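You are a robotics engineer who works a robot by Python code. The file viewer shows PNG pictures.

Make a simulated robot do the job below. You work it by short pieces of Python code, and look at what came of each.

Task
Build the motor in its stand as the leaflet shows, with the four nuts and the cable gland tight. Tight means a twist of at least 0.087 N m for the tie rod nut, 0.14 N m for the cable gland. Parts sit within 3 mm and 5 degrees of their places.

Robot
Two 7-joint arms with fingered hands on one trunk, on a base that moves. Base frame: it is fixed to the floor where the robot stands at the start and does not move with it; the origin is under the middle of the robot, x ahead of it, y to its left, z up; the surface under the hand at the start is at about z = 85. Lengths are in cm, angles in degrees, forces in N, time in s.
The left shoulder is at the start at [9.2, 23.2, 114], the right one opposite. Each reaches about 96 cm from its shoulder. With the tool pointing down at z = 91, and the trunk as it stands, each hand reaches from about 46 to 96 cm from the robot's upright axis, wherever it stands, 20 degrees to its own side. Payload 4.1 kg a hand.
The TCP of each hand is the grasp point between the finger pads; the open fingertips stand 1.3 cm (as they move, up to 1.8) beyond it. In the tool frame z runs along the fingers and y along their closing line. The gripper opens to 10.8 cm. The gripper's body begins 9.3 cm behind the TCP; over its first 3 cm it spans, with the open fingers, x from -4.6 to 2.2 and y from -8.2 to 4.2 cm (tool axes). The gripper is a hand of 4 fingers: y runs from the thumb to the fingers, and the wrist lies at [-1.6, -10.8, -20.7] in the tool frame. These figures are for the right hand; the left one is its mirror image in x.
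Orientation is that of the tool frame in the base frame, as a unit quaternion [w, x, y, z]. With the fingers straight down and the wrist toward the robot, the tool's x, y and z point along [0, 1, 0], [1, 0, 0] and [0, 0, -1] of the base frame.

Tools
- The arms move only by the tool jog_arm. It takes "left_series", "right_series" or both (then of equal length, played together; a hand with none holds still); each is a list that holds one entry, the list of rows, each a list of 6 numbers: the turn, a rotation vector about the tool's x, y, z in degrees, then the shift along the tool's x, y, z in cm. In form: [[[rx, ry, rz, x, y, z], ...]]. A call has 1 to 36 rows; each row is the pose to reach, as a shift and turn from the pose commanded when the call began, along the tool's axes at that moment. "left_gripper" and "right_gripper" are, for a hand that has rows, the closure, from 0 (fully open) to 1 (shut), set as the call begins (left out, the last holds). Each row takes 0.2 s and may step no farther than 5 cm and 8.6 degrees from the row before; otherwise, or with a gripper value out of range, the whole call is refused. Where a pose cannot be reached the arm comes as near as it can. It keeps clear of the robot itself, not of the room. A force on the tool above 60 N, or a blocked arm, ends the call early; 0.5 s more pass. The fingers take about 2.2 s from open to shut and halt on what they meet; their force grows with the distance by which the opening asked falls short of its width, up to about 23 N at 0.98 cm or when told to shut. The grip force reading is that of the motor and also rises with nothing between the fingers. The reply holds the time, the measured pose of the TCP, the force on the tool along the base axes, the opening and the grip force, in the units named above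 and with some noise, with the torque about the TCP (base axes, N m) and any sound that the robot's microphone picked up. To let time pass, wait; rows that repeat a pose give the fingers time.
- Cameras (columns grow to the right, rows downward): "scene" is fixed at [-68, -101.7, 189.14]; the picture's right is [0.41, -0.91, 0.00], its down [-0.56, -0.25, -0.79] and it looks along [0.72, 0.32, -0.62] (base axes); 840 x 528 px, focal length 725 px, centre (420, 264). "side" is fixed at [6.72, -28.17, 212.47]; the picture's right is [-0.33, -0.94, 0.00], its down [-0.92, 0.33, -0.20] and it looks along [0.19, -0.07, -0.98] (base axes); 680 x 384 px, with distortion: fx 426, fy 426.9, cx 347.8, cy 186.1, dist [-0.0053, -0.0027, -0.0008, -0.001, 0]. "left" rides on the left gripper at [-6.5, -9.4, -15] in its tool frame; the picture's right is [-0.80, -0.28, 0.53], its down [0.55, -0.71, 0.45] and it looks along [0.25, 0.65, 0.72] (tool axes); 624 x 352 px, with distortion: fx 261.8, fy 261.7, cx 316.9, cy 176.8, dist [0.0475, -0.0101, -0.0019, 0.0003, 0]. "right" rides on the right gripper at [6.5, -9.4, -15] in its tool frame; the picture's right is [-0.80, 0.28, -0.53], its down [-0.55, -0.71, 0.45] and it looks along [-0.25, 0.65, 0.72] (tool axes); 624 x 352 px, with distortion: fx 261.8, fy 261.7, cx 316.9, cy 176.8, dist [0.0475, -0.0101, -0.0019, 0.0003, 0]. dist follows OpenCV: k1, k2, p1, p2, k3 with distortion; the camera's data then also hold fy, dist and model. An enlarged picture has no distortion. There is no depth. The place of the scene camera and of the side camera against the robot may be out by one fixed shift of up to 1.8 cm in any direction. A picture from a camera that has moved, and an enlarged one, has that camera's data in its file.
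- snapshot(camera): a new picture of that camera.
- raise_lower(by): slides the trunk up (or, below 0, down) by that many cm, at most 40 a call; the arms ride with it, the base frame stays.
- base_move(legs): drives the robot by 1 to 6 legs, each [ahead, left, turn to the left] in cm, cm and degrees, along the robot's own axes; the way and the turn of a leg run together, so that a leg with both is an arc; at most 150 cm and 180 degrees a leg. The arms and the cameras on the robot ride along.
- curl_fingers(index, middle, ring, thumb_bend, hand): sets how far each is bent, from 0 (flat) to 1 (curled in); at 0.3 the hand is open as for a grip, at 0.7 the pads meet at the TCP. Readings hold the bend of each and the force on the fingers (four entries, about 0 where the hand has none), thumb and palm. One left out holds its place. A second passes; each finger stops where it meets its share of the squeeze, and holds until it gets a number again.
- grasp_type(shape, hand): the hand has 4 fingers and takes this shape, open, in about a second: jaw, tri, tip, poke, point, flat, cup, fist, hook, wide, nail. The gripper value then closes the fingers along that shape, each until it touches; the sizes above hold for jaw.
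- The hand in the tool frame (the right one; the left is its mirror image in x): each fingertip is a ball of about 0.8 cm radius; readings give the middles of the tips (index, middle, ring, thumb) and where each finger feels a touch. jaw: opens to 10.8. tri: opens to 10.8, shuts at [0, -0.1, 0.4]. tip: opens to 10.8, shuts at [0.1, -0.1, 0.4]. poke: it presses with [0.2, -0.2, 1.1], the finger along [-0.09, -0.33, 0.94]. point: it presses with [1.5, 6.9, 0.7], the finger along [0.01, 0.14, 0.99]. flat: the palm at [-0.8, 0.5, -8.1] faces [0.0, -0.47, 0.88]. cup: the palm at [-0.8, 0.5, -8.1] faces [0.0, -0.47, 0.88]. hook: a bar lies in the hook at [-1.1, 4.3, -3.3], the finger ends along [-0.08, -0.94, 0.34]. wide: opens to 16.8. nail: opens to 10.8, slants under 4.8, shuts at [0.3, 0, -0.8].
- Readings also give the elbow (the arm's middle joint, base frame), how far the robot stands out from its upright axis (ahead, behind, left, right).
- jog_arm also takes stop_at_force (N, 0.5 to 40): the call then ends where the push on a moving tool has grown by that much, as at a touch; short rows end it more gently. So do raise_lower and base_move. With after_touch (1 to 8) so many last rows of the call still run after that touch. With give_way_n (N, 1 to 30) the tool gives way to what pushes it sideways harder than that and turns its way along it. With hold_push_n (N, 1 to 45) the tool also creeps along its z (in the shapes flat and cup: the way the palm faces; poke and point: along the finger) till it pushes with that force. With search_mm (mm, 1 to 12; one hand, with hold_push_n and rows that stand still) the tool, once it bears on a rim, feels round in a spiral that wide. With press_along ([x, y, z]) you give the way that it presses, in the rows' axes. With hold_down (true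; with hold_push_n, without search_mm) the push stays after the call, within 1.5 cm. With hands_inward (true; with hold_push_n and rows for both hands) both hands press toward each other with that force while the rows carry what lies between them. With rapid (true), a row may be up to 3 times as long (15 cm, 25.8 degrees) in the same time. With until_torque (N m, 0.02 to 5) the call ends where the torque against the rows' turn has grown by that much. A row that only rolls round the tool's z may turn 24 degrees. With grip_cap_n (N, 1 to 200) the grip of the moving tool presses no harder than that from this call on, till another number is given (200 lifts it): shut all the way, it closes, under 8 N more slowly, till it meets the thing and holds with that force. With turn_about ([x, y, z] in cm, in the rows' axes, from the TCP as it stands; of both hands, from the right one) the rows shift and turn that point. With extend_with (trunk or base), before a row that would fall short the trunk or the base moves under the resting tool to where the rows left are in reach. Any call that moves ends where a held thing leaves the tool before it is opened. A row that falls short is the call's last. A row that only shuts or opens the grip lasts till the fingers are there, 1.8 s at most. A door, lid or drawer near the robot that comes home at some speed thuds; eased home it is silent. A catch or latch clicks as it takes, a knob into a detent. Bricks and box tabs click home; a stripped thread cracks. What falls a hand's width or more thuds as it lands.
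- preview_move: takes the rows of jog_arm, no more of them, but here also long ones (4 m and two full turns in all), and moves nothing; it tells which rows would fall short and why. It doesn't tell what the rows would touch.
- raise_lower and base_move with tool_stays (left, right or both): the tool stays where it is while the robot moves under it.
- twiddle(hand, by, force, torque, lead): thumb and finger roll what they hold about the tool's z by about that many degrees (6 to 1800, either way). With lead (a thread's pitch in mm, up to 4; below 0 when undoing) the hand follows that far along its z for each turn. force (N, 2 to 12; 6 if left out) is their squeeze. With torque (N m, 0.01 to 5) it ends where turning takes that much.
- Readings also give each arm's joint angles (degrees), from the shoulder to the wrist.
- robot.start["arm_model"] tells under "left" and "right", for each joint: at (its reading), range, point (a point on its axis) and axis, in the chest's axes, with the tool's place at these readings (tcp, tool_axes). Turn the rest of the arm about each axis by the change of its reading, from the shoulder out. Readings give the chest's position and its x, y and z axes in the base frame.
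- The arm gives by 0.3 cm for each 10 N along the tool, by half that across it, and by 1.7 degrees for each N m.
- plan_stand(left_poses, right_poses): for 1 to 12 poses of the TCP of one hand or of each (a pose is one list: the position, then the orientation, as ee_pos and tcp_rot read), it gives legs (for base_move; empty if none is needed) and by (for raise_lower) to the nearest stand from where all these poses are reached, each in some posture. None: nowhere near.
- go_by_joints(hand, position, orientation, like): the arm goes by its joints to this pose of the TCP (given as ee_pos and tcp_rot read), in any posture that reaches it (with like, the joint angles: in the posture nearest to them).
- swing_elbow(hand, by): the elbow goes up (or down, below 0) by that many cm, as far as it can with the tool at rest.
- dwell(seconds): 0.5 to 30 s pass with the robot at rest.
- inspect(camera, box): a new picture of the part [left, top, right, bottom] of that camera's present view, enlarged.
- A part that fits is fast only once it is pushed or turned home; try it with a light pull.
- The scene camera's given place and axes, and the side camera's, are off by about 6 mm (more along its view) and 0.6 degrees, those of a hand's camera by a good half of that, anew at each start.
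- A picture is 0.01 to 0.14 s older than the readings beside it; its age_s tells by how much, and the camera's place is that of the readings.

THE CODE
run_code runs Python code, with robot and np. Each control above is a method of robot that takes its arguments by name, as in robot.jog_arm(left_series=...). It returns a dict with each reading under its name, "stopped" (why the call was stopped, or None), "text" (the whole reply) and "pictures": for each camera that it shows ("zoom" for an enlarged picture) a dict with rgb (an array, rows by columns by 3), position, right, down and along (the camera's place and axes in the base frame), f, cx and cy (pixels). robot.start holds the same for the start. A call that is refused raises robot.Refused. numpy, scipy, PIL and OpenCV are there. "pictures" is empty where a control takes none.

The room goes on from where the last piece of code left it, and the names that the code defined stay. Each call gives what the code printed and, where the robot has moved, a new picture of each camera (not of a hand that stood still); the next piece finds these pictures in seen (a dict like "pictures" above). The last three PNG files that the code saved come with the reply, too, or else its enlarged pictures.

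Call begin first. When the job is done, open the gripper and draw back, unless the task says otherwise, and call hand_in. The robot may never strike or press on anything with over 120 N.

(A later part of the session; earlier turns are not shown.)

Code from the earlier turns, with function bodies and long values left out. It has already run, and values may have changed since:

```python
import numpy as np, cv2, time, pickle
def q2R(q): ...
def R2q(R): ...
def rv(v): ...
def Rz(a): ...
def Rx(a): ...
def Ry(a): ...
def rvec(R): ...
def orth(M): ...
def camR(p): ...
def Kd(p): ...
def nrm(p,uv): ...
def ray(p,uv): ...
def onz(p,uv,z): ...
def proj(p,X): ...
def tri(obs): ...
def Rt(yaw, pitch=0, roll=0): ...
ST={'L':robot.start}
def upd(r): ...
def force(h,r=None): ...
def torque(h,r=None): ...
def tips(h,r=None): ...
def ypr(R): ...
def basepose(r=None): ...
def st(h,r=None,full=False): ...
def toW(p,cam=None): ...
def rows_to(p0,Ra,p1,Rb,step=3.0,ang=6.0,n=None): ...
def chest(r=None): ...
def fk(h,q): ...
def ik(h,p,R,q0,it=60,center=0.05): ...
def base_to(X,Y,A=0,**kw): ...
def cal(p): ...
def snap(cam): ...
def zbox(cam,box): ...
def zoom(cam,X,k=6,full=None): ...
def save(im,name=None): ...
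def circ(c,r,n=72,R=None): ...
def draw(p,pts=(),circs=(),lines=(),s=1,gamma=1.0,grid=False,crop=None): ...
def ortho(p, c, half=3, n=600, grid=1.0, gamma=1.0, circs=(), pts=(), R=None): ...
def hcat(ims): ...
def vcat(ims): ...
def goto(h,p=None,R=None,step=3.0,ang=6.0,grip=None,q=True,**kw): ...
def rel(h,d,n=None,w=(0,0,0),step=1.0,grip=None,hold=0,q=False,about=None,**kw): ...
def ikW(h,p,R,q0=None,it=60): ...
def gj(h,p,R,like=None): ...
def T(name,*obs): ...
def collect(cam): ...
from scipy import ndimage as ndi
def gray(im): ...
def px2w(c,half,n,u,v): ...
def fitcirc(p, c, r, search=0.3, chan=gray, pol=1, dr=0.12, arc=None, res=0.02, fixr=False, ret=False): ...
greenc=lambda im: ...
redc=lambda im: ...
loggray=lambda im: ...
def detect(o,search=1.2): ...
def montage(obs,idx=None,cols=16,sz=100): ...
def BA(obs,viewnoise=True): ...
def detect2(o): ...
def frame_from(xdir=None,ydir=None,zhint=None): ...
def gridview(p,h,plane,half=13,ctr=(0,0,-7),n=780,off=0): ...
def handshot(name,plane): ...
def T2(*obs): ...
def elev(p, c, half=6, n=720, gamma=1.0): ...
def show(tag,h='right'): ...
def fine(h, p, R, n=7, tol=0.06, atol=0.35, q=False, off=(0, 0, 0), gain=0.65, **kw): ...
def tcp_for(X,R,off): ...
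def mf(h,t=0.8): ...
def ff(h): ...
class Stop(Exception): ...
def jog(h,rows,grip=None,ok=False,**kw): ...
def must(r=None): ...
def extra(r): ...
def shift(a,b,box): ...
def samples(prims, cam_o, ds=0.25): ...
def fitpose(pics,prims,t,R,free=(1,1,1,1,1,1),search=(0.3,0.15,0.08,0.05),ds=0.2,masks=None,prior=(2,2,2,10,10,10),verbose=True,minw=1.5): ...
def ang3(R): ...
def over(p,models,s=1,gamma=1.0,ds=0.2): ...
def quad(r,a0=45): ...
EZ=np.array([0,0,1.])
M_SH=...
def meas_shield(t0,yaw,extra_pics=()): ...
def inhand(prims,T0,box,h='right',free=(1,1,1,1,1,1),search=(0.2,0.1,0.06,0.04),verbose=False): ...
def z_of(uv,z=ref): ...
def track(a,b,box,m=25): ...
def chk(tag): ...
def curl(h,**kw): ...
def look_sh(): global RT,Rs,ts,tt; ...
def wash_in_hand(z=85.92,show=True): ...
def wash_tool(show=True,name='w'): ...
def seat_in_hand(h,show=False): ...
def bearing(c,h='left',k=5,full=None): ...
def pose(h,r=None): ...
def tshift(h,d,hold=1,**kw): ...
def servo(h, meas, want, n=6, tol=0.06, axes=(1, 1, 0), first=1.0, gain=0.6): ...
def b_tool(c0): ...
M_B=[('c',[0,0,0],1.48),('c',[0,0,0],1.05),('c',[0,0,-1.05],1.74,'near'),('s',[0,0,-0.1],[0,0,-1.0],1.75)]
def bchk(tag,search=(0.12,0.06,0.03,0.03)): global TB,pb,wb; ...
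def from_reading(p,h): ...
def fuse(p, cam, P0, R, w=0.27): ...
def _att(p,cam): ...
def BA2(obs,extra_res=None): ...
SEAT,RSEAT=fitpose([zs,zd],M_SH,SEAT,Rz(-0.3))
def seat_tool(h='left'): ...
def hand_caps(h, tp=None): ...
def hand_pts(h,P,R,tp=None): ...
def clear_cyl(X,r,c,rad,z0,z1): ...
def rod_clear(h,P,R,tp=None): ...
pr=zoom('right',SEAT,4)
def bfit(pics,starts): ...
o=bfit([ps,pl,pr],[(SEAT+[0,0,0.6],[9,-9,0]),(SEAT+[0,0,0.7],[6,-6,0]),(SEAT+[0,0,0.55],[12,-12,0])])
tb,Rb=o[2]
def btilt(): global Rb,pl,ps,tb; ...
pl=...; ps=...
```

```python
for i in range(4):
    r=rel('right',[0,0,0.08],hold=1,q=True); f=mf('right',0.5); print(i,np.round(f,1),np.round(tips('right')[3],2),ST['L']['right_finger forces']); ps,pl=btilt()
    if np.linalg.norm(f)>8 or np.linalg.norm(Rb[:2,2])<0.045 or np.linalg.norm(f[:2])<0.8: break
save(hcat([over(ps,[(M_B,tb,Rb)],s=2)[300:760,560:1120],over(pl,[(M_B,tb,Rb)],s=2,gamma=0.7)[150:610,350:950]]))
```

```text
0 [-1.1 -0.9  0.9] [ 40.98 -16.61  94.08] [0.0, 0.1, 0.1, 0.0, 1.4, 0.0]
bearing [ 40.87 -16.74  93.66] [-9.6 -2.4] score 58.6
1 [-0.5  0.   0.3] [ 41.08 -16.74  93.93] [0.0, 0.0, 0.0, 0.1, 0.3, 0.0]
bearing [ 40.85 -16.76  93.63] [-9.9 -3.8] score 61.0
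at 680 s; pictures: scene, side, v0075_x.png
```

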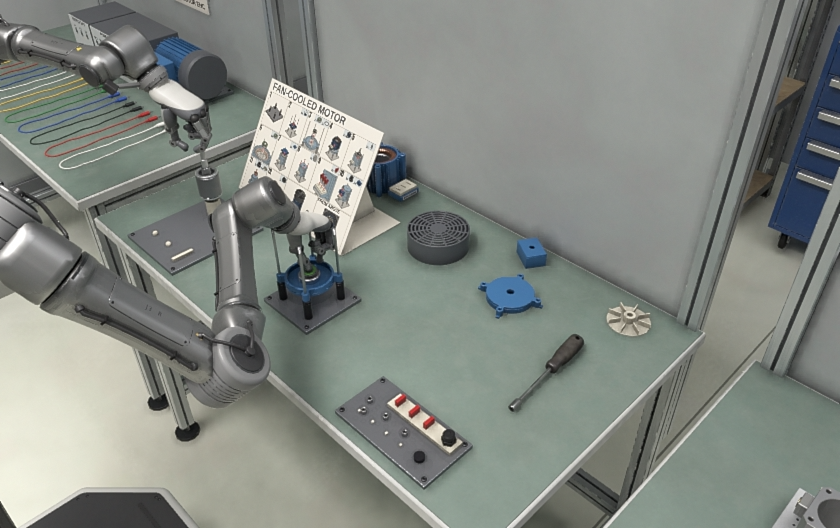

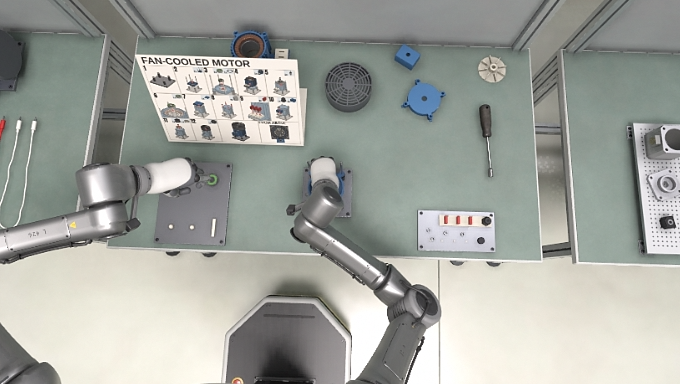

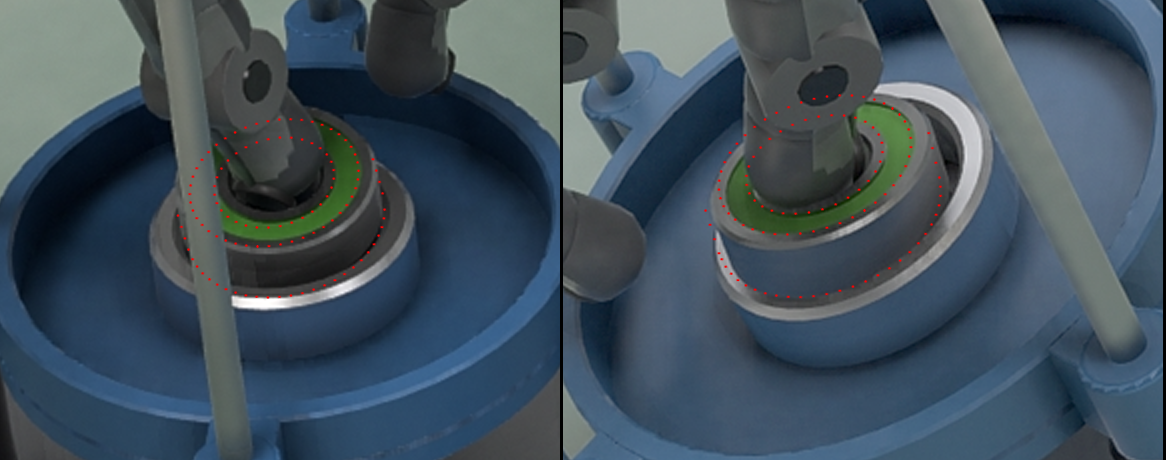

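```python
tb=SEAT+[0.15,0.25,1.2]; Rb=np.eye(3); btilt()
pr=zoom('right',SEAT,4)
t2,R2=fitpose([ps,pl,pr],M_B,tb,Rb,free=(1,1,1,1,1,0),search=(0.15,0.1,0.05,0.03),ds=0.08)
for p in (ps,pl,pr): print(fitcirc(p,SEAT,2.25,search=0.15,chan=loggray,pol=0,fixr=True)[0], fitcirc(p,tb,1.48,search=0.2,chan=greenc,pol=-1,fixr=True)[0])
save(vcat([hcat([over(ps,[(M_B,tb,Rb)],s=2)[300:760,560:1120],over(pl,[(M_B,tb,Rb)],s=2,gamma=0.7)[150:610,350:950]]),draw(pr)]))
```

```text
bearing [ 40.78 -16.69  93.61] [-5.9 -6.6] score 60.8
fit t [ 40.78 -16.71  93.6 ] yaw/tilt [-0.43 -5.74 -7.42] inliers 356/852
[ 40.875 -16.764  92.597] [ 40.789 -16.816  93.612]
[ 40.665 -16.81   92.597] [ 40.767 -16.874  93.612]
[ 40.915 -16.922  92.597] [ 40.853 -16.616  93.612]
at 680 s; pictures: v0076_x.png
```

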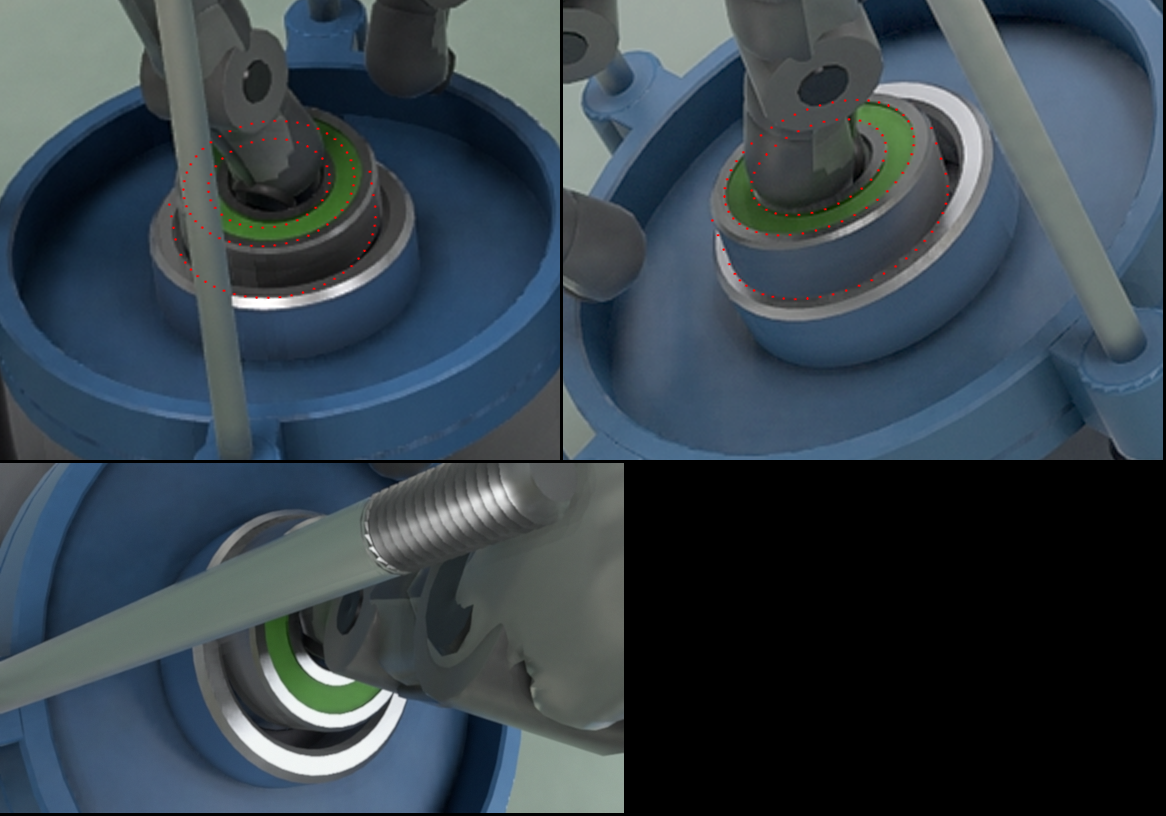

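```python
for i in range(5):
    r=rel('right',[0.13,0.01,0.02],hold=1,q=True); f=mf('right',0.5); print(i,np.round(f,1),np.round(tips('right')[3],2),ST['L']['right_finger forces']); ps,pl=btilt()
    if np.linalg.norm(f)>5: break
P,R=pose('right'); print(rod_clear('right',P,R))
save(hcat([over(ps,[(M_B,tb,Rb)],s=2)[300:760,560:1120],over(pl,[(M_B,tb,Rb)],s=2,gamma=0.7)[150:610,350:950]]))
```

```text
0 [-0.5 -0.4  0.6] [ 41.13 -16.66  94.15] [0.0, 0.1, 0.0, 0.0, 0.8, 0.0]
bearing [ 40.86 -16.77  93.58] [-11.8  -5.8] score 61.0
1 [-1.6 -0.5  1.8] [ 41.2  -16.55  94.23] [0.0, 0.0, 0.0, 0.0, 2.1, 0.0]
bearing [ 40.98 -16.74  93.74] [-8.2  1.2] score 60.2
2 [-1.5 -0.1  1.7] [ 41.26 -16.57  94.22] [0.0, 0.1, 0.0, 0.0, 2.3, 0.0]
bearing [ 41.04 -16.71  93.86] [-4.8  2.6] score 65.1
3 [-2.2  0.5  2.2] [ 41.41 -16.7   94.19] [0.0, 0.0, 0.1, 0.1, 3.1, 0.0]
bearing [ 41.08 -16.66  93.89] [-3.1  2. ] score 65.4
4 [-2.7  0.7  3. ] [ 41.64 -16.52  94.29] [0.1, 0.0, 0.0, 0.1, 4.9, 0.0]
bearing [ 41.28 -16.6   94.08] [4.6 6. ] score 63.4
[-0.03   2.643  2.405  1.104]
at 686 s; pictures: scene, right, side, v0077_x.png
```

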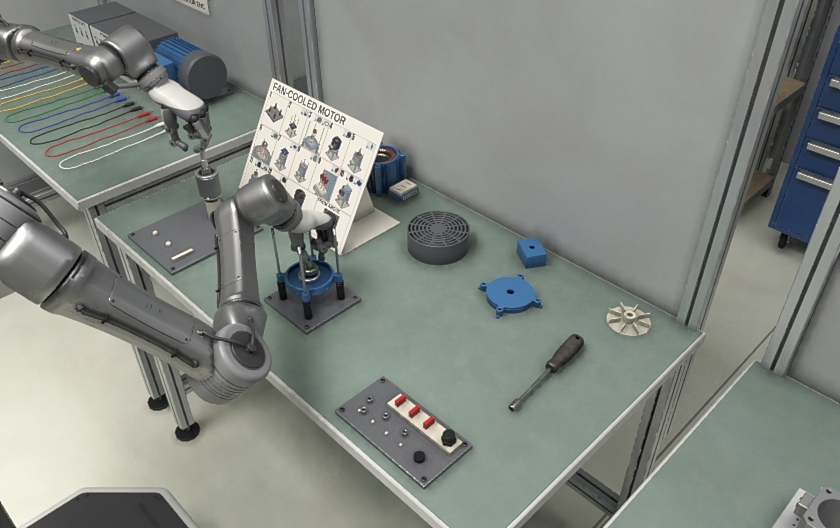

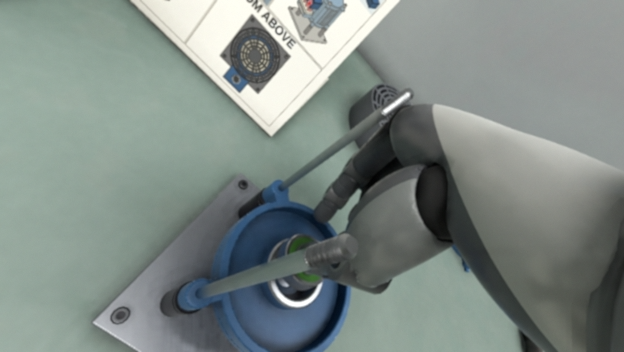

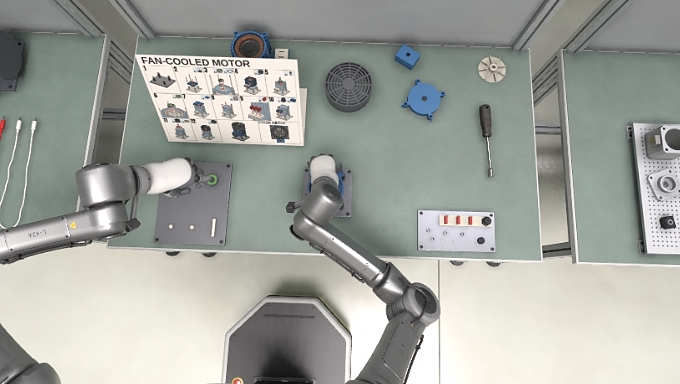

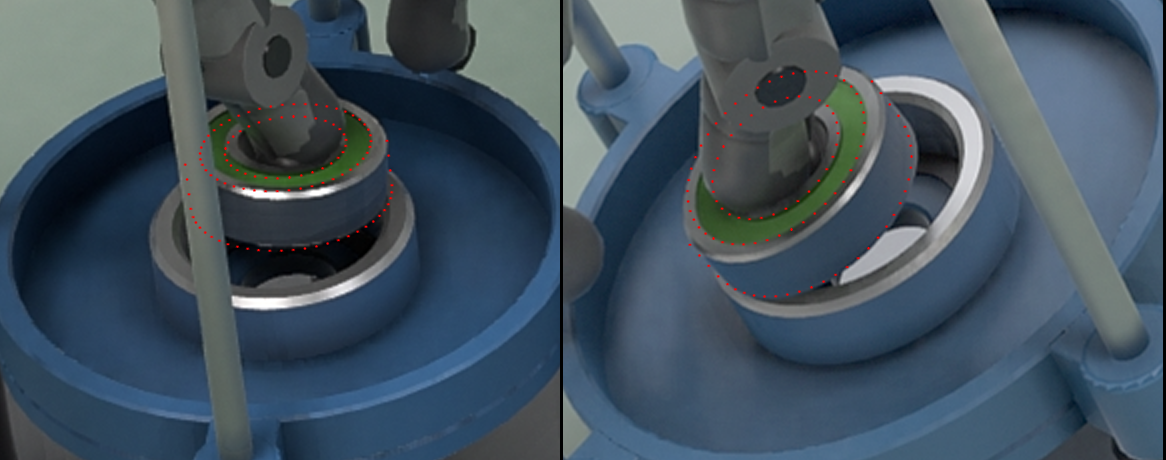

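```python
for i in range(3):
    r=rel('right',[0.0,0.0,0.07],hold=1,q=True); f=mf('right',0.5); print(i,np.round(f,1),np.round(tips('right')[3],2),ST['L']['right_finger forces']); ps,pl=btilt()
    print('   bottom offset',np.round(tb-1.1*Rb[:,2]-SEAT,2))
    if np.linalg.norm(f)>6 or np.linalg.norm(f)<1.0 or np.linalg.norm(Rb[:2,2])>0.22: break
save(hcat([over(ps,[(M_B,tb,Rb)],s=2)[300:760,560:1120],over(pl,[(M_B,tb,Rb)],s=2,gamma=0.7)[150:610,350:950]]))
```

```text
0 [-0.1 -0.   0.6] [ 41.62 -16.45  94.31] [0.1, 0.0, 0.0, 0.0, 0.8, 0.0]
bearing [ 41.51 -16.59  93.79] [-9.5 -1.7] score 71.7
   bottom offset [0.9  0.37 0.11]
at 688 s; pictures: scene, side, v0078_x.png
```

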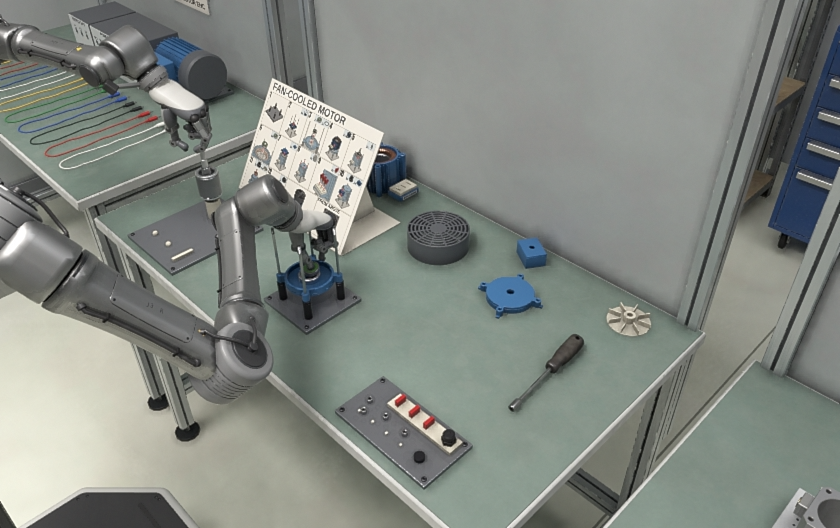

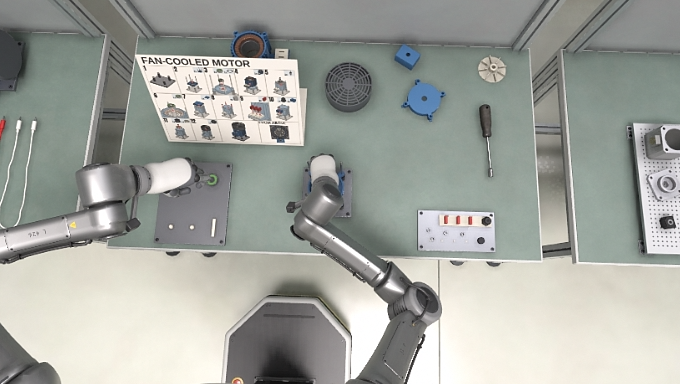

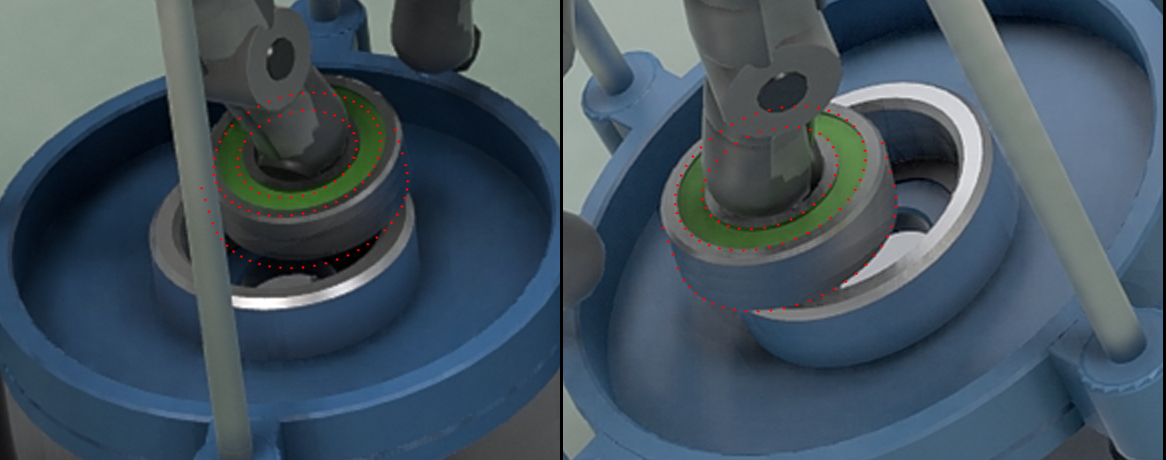

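```python
for i in range(5):
    r=rel('right',[0.02,0.0,0.12],hold=1,q=True); f=mf('right',0.5); print(i,np.round(f,1),np.round(tips('right')[3],2),ST['L']['right_finger forces']); ps,pl=btilt()
    print('   bottom offset',np.round(tb-1.1*Rb[:,2]-SEAT,2))
    if np.linalg.norm(f)>6 or np.linalg.norm(Rb[:2,2])>0.22: break
save(hcat([over(ps,[(M_B,tb,Rb)],s=2)[300:760,560:1120],over(pl,[(M_B,tb,Rb)],s=2,gamma=0.7)[150:610,350:950]]))
```

```text
0 [ 0.1 -0.1 -0.1] [ 41.91 -16.34  94.34] [0.0, 0.1, 0.0, 0.1, 0.1, 0.0]
bearing [ 41.65 -16.58  93.85] [-7.4  1.1] score 72.8
   bottom offset [1.   0.32 0.16]
1 [-0.3 -0.4 -0. ] [ 41.92 -16.39  94.66] [0.0, 0.0, 0.1, 0.0, 0.1, 0.0]
bearing [ 41.54 -16.61  93.83] [-13.   -1.5] score 72.7
   bottom offset [0.99 0.34 0.16]
at 691 s; pictures: scene, right, side, v0079_x.png
```

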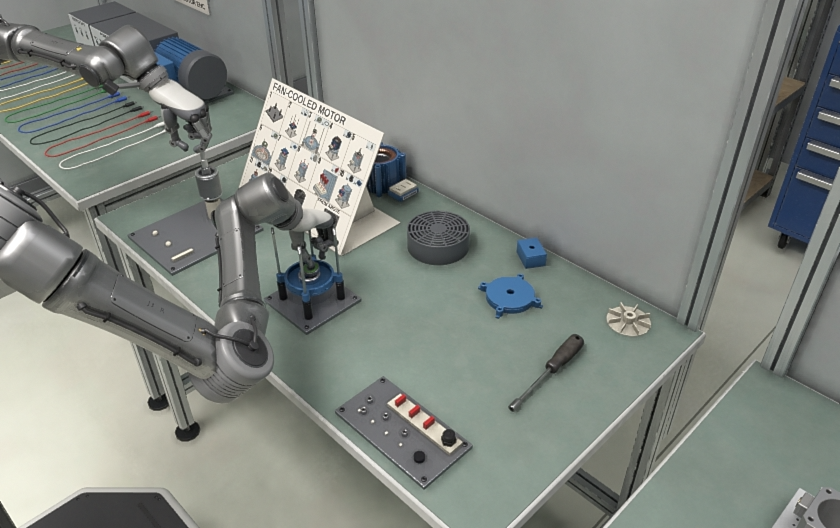

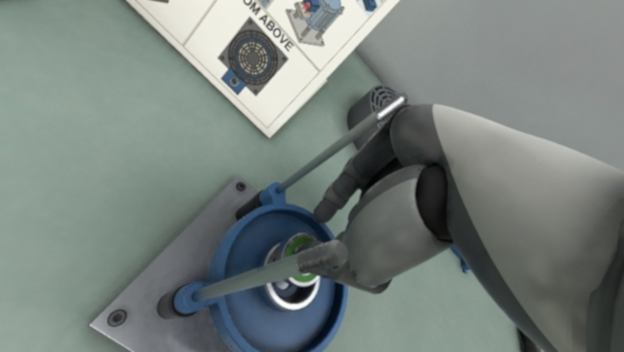

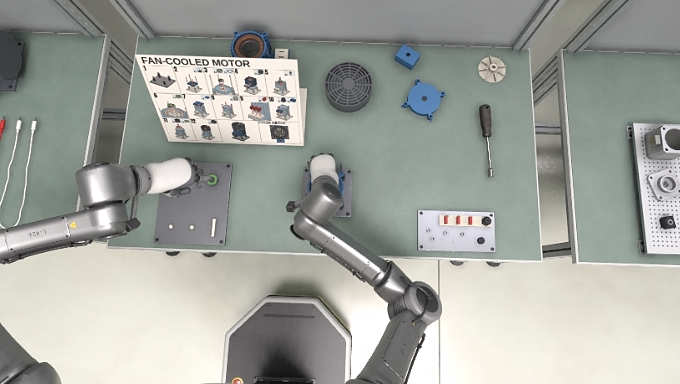

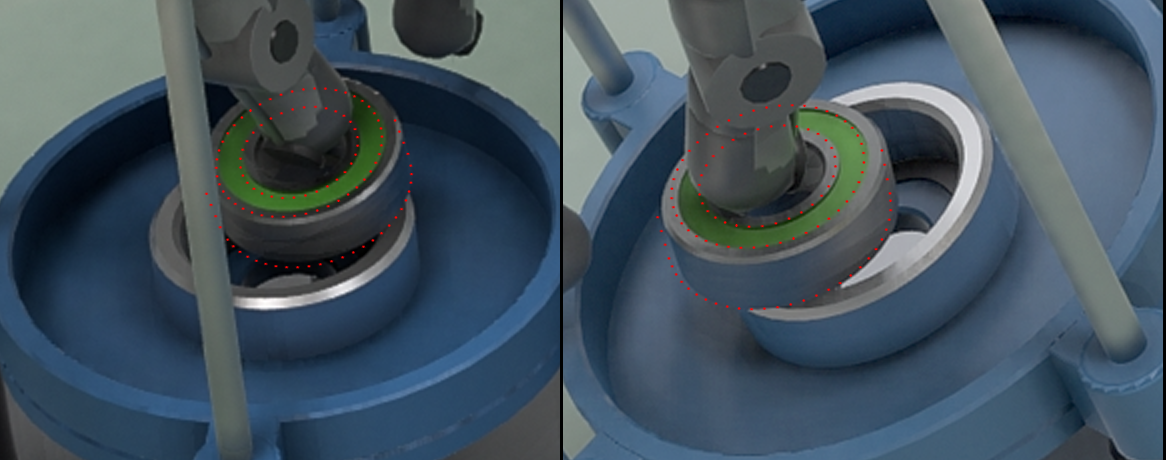

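```python
pr=zoom('right',tb,6); pl=zoom('left',tb-0.5*EZ,6); ps=zoom('scene',tb,6)
t2,R2=fitpose([ps,pl,pr],M_B,tb,Rb,free=(1,1,1,1,1,0),search=(0.15,0.1,0.05,0.03),ds=0.08)
save(vcat([hcat([draw(ps,s=3,gamma=0.7)[450:1150,900:1600],draw(pl,s=3,gamma=0.7)[200:900,600:1300]]),draw(pr,s=2,gamma=0.8)]))
```

```text
fit t [ 41.54 -16.6   93.82] yaw/tilt [ -0.53 -14.75  -2.88] inliers 263/852
at 691 s; pictures: v0080_x.png
```

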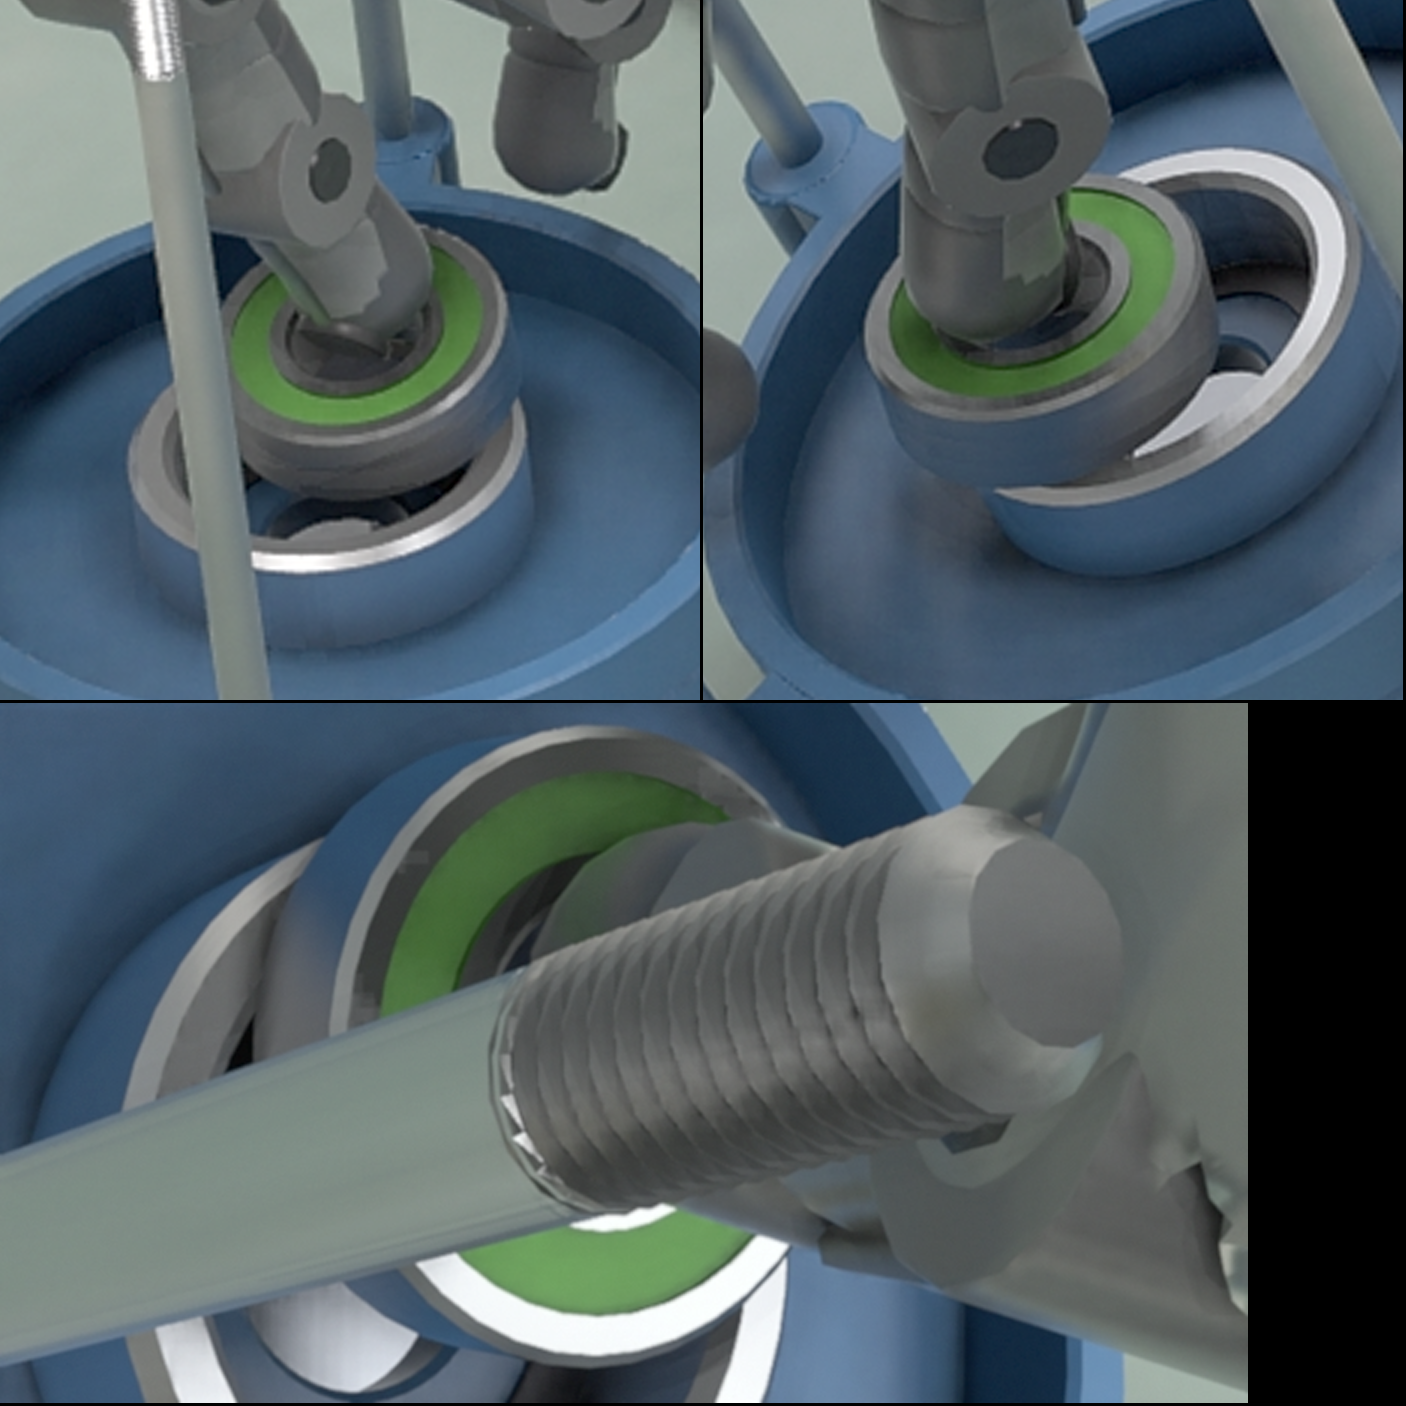

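```python
r=rel('right',[0.0,0.0,-0.2],hold=1,q=True); f=mf('right',0.5); print(np.round(f,1)); btilt()
for i in range(6):
    r=rel('right',[0.12,-0.02,0.0],hold=1,q=True); f=mf('right',0.5); print(i,np.round(f,1),np.round(tips('right')[3],2),ST['L']['right_finger forces']); ps,pl=btilt()
    o_=tb-1.1*Rb[:,2]-SEAT; print('   bottom offset',np.round(o_,2))
    if np.linalg.norm(f)>3.5 or np.linalg.norm(Rb[:2,2])>0.27 or np.linalg.norm(o_[:2])>1.55: break
P,R=pose('right'); print(rod_clear('right',P,R))
save(hcat([over(ps,[(M_B,tb,Rb)],s=2)[300:760,560:1120],over(pl,[(M_B,tb,Rb)],s=2,gamma=0.7)[150:610,350:950]]))
```

```text
[0.  0.3 0.1]
bearing [ 41.64 -16.58  93.85] [-7.8  0.8] score 72.9
0 [ 0.1 -0.2 -0.2] [ 41.98 -16.72  94.39] [0.0, 0.0, 0.0, 0.0, 0.1, 0.0]
bearing [ 41.69 -16.56  93.86] [-5.7  1.2] score 71.8
   bottom offset [1.01 0.34 0.17]
1 [-0.5  0.   0.4] [ 42.02 -16.58  94.44] [0.0, 0.0, 0.1, 0.0, 0.2, 0.0]
bearing [ 41.76 -16.55  93.87] [-3.9  1.4] score 70.9
   bottom offset [1.05 0.34 0.17]
2 [-0.1 -0.2 -0. ] [ 42.09 -16.66  94.34] [0.0, 0.0, 0.1, 0.1, 0.0, 0.0]
bearing [ 41.91 -16.6   93.86] [-3.7  1.9] score 70.8
   bottom offset [1.19 0.28 0.17]
3 [ 0.  -0.2  0.6] [ 42.3  -16.58  94.32] [0.0, 0.0, 0.0, 0.0, 0.1, 0.0]
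bearing [ 41.98 -16.58  93.86] [-3.9  1.6] score 71.6
   bottom offset [1.27 0.3  0.17]
4 [0.1 0.1 0.1] [ 42.55 -16.66  94.33] [0.0, 0.0, 0.1, 0.1, 0.3, 0.0]
bearing [ 42.18 -16.6   93.86] [-3.7  1.7] score 71.4
   bottom offset [1.46 0.28 0.16]
5 [0.1 0.1 0. ] [ 42.58 -16.7   94.35] [0.1, 0.0, 0.1, 0.0, 0.2, 0.0]
bearing [ 42.26 -16.63  93.86] [-3.6  1.8] score 71.1
   bottom offset [1.54 0.25 0.16]
[0.288 3.295 2.892 0.897]
at 699 s; pictures: scene, right, side, v0081_x.png
```

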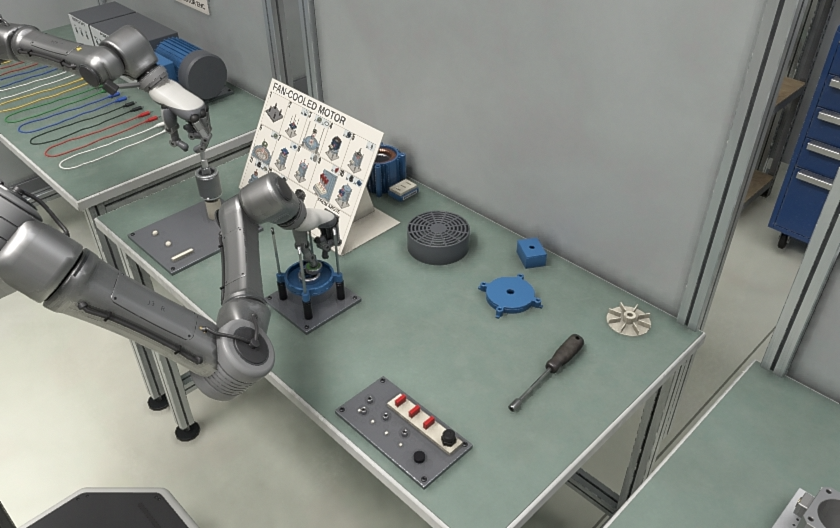

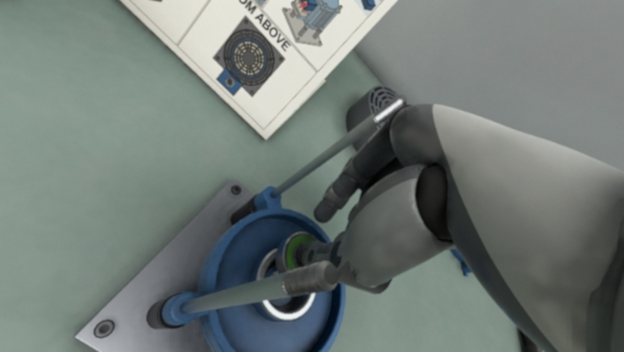

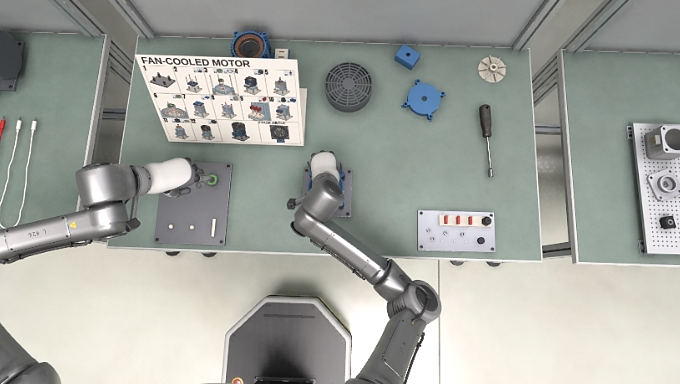

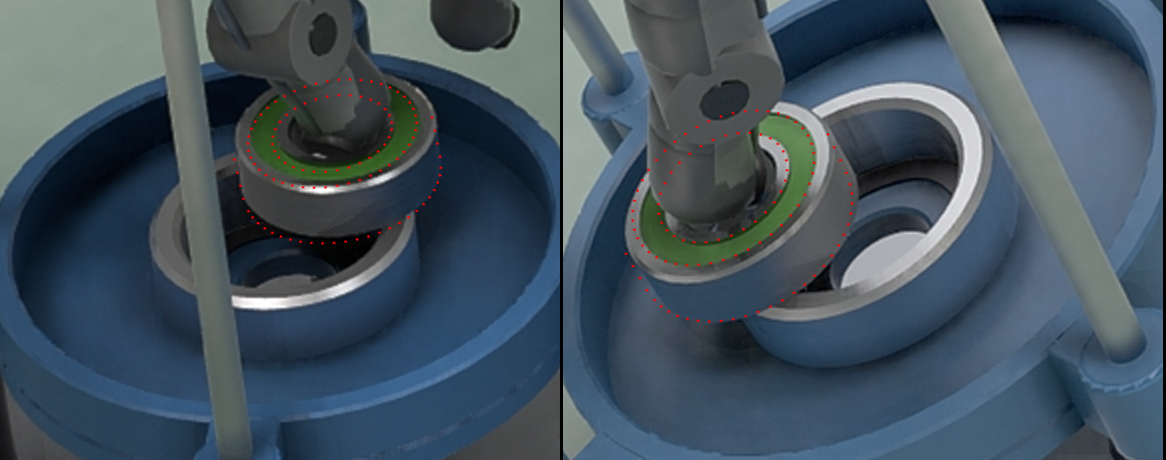

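```python
r=rel('right',[-0.08,0.0,0.05],hold=1,q=True)
for i in range(4):
    r=rel('right',[0.0,0.0,0.15],hold=1,q=True); f=mf('right',0.5); print(i,np.round(f,1),np.round(tips('right')[3],2)); ps,pl=btilt()
    if np.linalg.norm(Rb[:2,2])>0.15: break
else:
    r=rel('right',[0.0,0.0,1.5],hold=1,step=0.4); btilt()
save(hcat([over(ps,[(M_B,tb,Rb)],s=2)[300:760,560:1120],over(pl,[(M_B,tb,Rb)],s=2,gamma=0.7)[150:610,350:950]]))
```

```text
0 [0.  0.3 0. ] [ 42.45 -16.51  94.42]
bearing [ 42.27 -16.64  93.87] [-4.   1.9] score 73.2
1 [ 0.4 -0.4  0.2] [ 42.53 -16.66  94.77]
bearing [ 42.27 -16.63  93.86] [-3.8  1.7] score 73.8
2 [ 0.2 -0.   0.3] [ 42.61 -16.68  94.82]
bearing [ 42.22 -16.61  93.83] [0.5 1.1] score 74.8
3 [ 0.  -0.1 -0. ] [ 42.48 -16.54  94.99]
bearing [ 42.23 -16.61  93.83] [0.7 1. ] score 76.1
R p [ 44.25 -16.29  96.95] ypr [ 8.1  0.1 -4.6] F [-0.2 -0.3  0.5] T [ 0.02 -0.03  0.03] w 1.77 g 0.1 stop: None
bearing [ 42.19 -16.57  93.84] [ 0.  -0.5] score 97.5
at 705 s; pictures: scene, right, side, v0082_x.png
```

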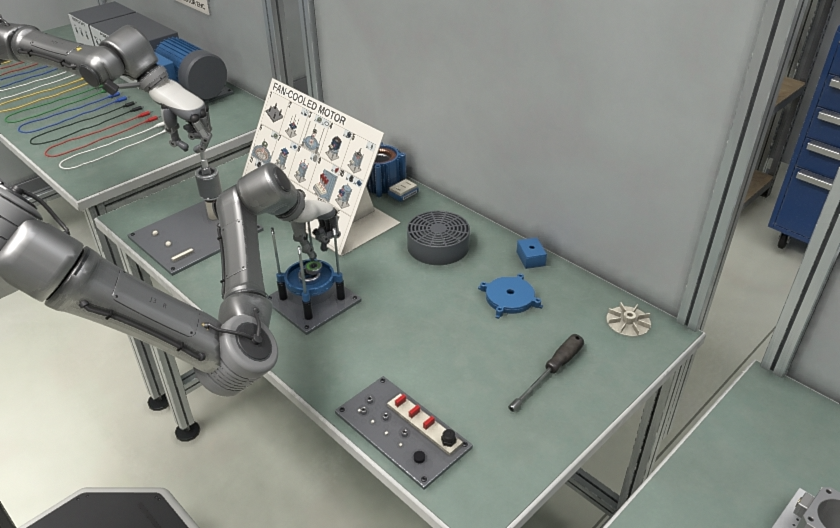

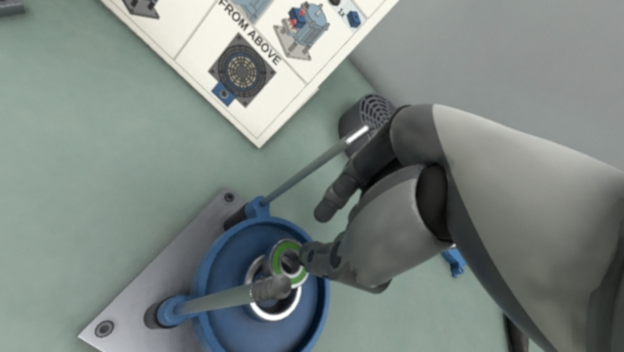

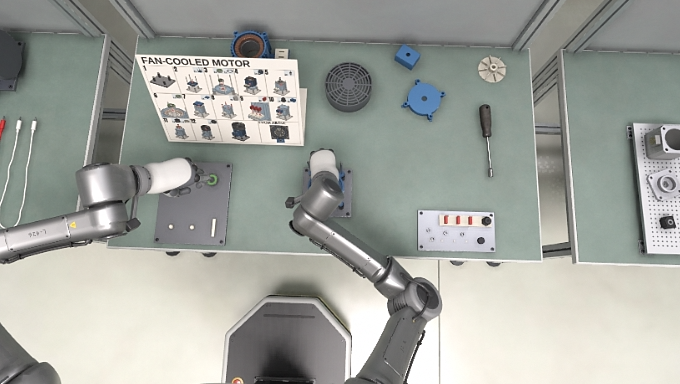

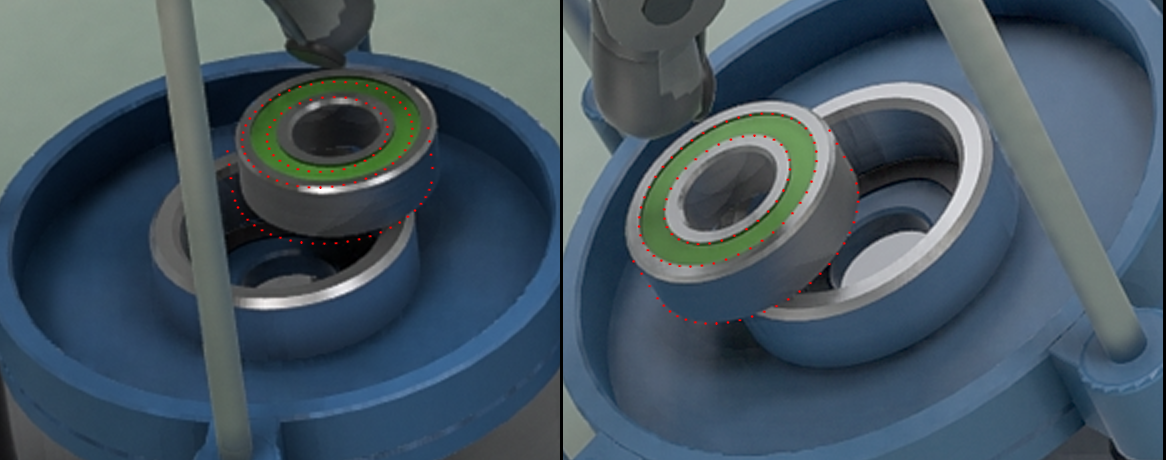

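```python
code='''
def shiftpic(p,d):
    p=dict(p); p['position']=p['position']+np.array(d)
    if 'hand' in p: p['hand']=(p['hand'][0]+np.array(d),p['hand'][1])
    return p
def reg(p,M=None,t=None,R=None,verbose=False):
    # moves the camera of picture p so that the fixed model M (at t,R) fits
    M=M_SH if M is None else M; t=SEAT if t is None else t; R=Rz(-0.4) if R is None else R
    t1,_=fitpose([p],M,t,R,free=(1,1,1,0,0,0),search=(0.2,0.1,0.05,0.03),ds=0.12,prior=(.1,.1,.1,10,10,10),verbose=False)
    if verbose: print('reg',p['cam'],np.round(t-t1,2))
    return shiftpic(p,t-t1)
'''
open('lib13.py','w').write(code); exec(code)
ps=zoom('scene',SEAT,6); pl=zoom('left',SEAT,4); pr=zoom('right',SEAT,3)
fitpose([ps,pl,pr],M_SH,SEAT,Rz(-0.4))
P3=[reg(p,verbose=True) for p in (ps,pl,pr)]
M_B3=[('c',[0,0,-0.03],1.48),('c',[0,0,-0.03],1.05),('c',[0,0,0],0.83),('s',[0,0,-0.15],[0,0,-0.95],1.75)]
t2,R2=fitpose(P3,M_B3,tb,np.eye(3),free=(1,1,1,1,1,0),search=(0.15,0.1,0.05,0.03),ds=0.08)
save(vcat([over(P3[0],[(M_SH,SEAT,Rz(-0.4)),(M_B3,t2,R2)],s=2)[150:900,400:1300],hcat([over(P3[1],[(M_SH,SEAT,Rz(-0.4)),(M_B3,t2,R2)]),over(P3[2],[(M_SH,SEAT,Rz(-0.4)),(M_B3,t2,R2)])])]))
```

```text
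fit t [ 40.75 -16.92  92.64] yaw/tilt [-0.25  0.08 -0.4 ] inliers 760/1917
reg scene [ 0.09  0.13 -0.18]
reg left [ 0.13 -0.15  0.  ]
reg right [ 0.08 -0.24 -0.39]
fit t [ 42.27 -16.67  93.84] yaw/tilt [ 0.16 -4.87  4.85] inliers 356/843
at 705 s; pictures: v0083_x.png
```

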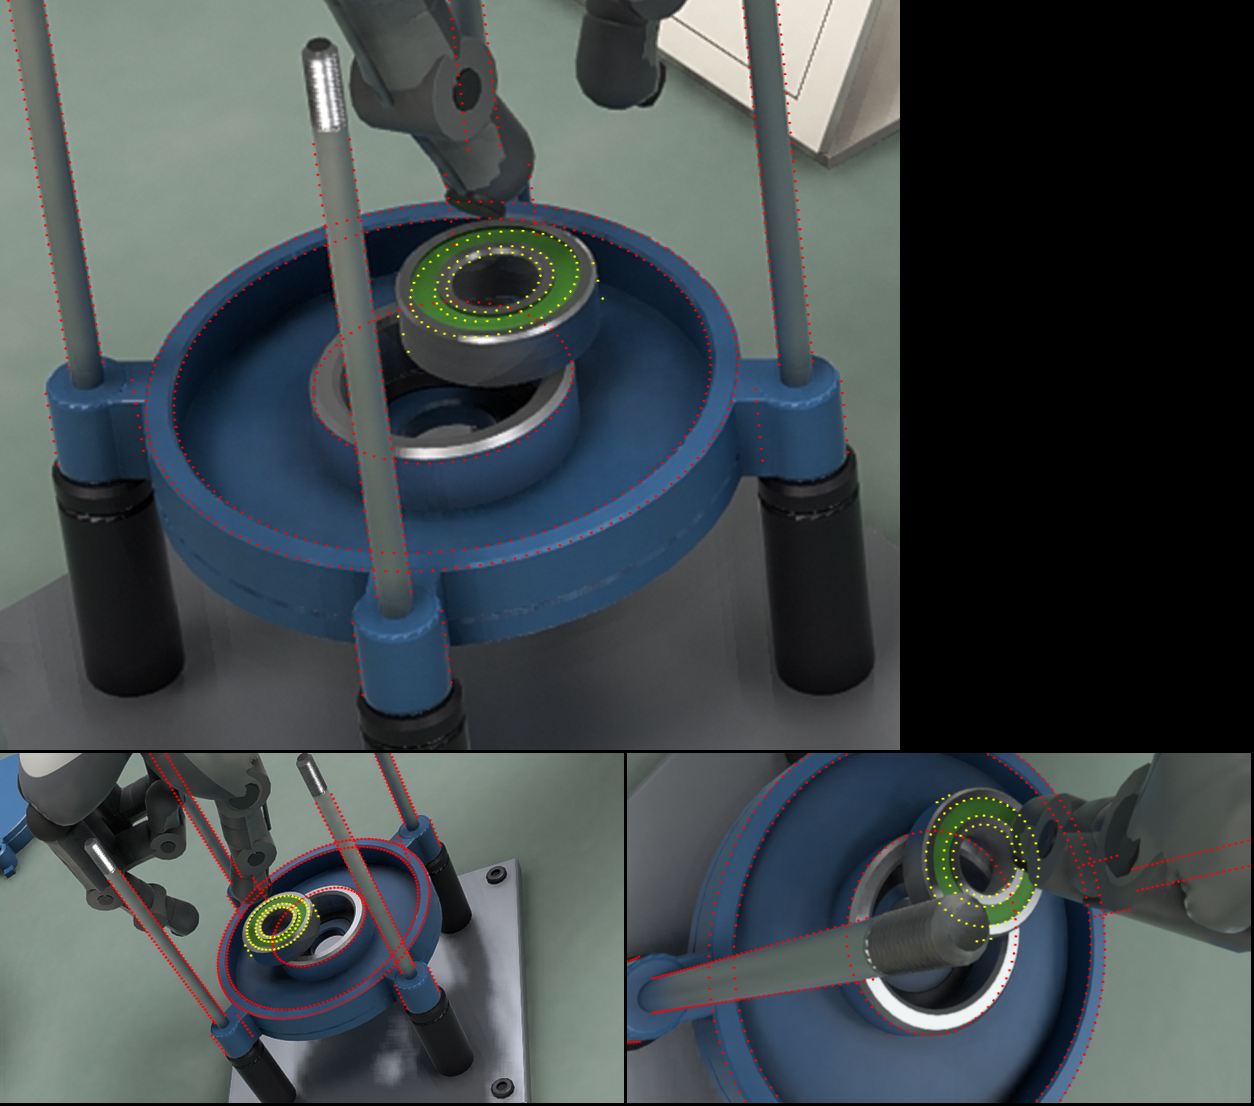

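```python
ps=zoom('scene',SEAT,6); pl=zoom('left',tb,6); pr=zoom('right',tb,4)
ims=[]
for p in (ps,pl,pr):
    c,r_,e,im=fitcirc(p,[42.25,-16.62,93.7],1.48,search=0.4,chan=greenc,pol=-1,ret=True); print(p['cam'],np.round(c,2),round(r_,3),round(e,3))
    ims.append(ortho(p,c,2.6,520,grid=0,circs=[(c,1.48),(c,1.75),(c,0.8)],gamma=0.8))
save(hcat(ims))
```

```text
scene [ 42.49 -16.41  93.7 ] 1.462 0.009
left [ 42.24 -16.73  93.7 ] 1.459 0.009
right [ 42.51 -16.7   93.7 ] 1.506 0.006
at 705 s; pictures: v0084_x.png
```

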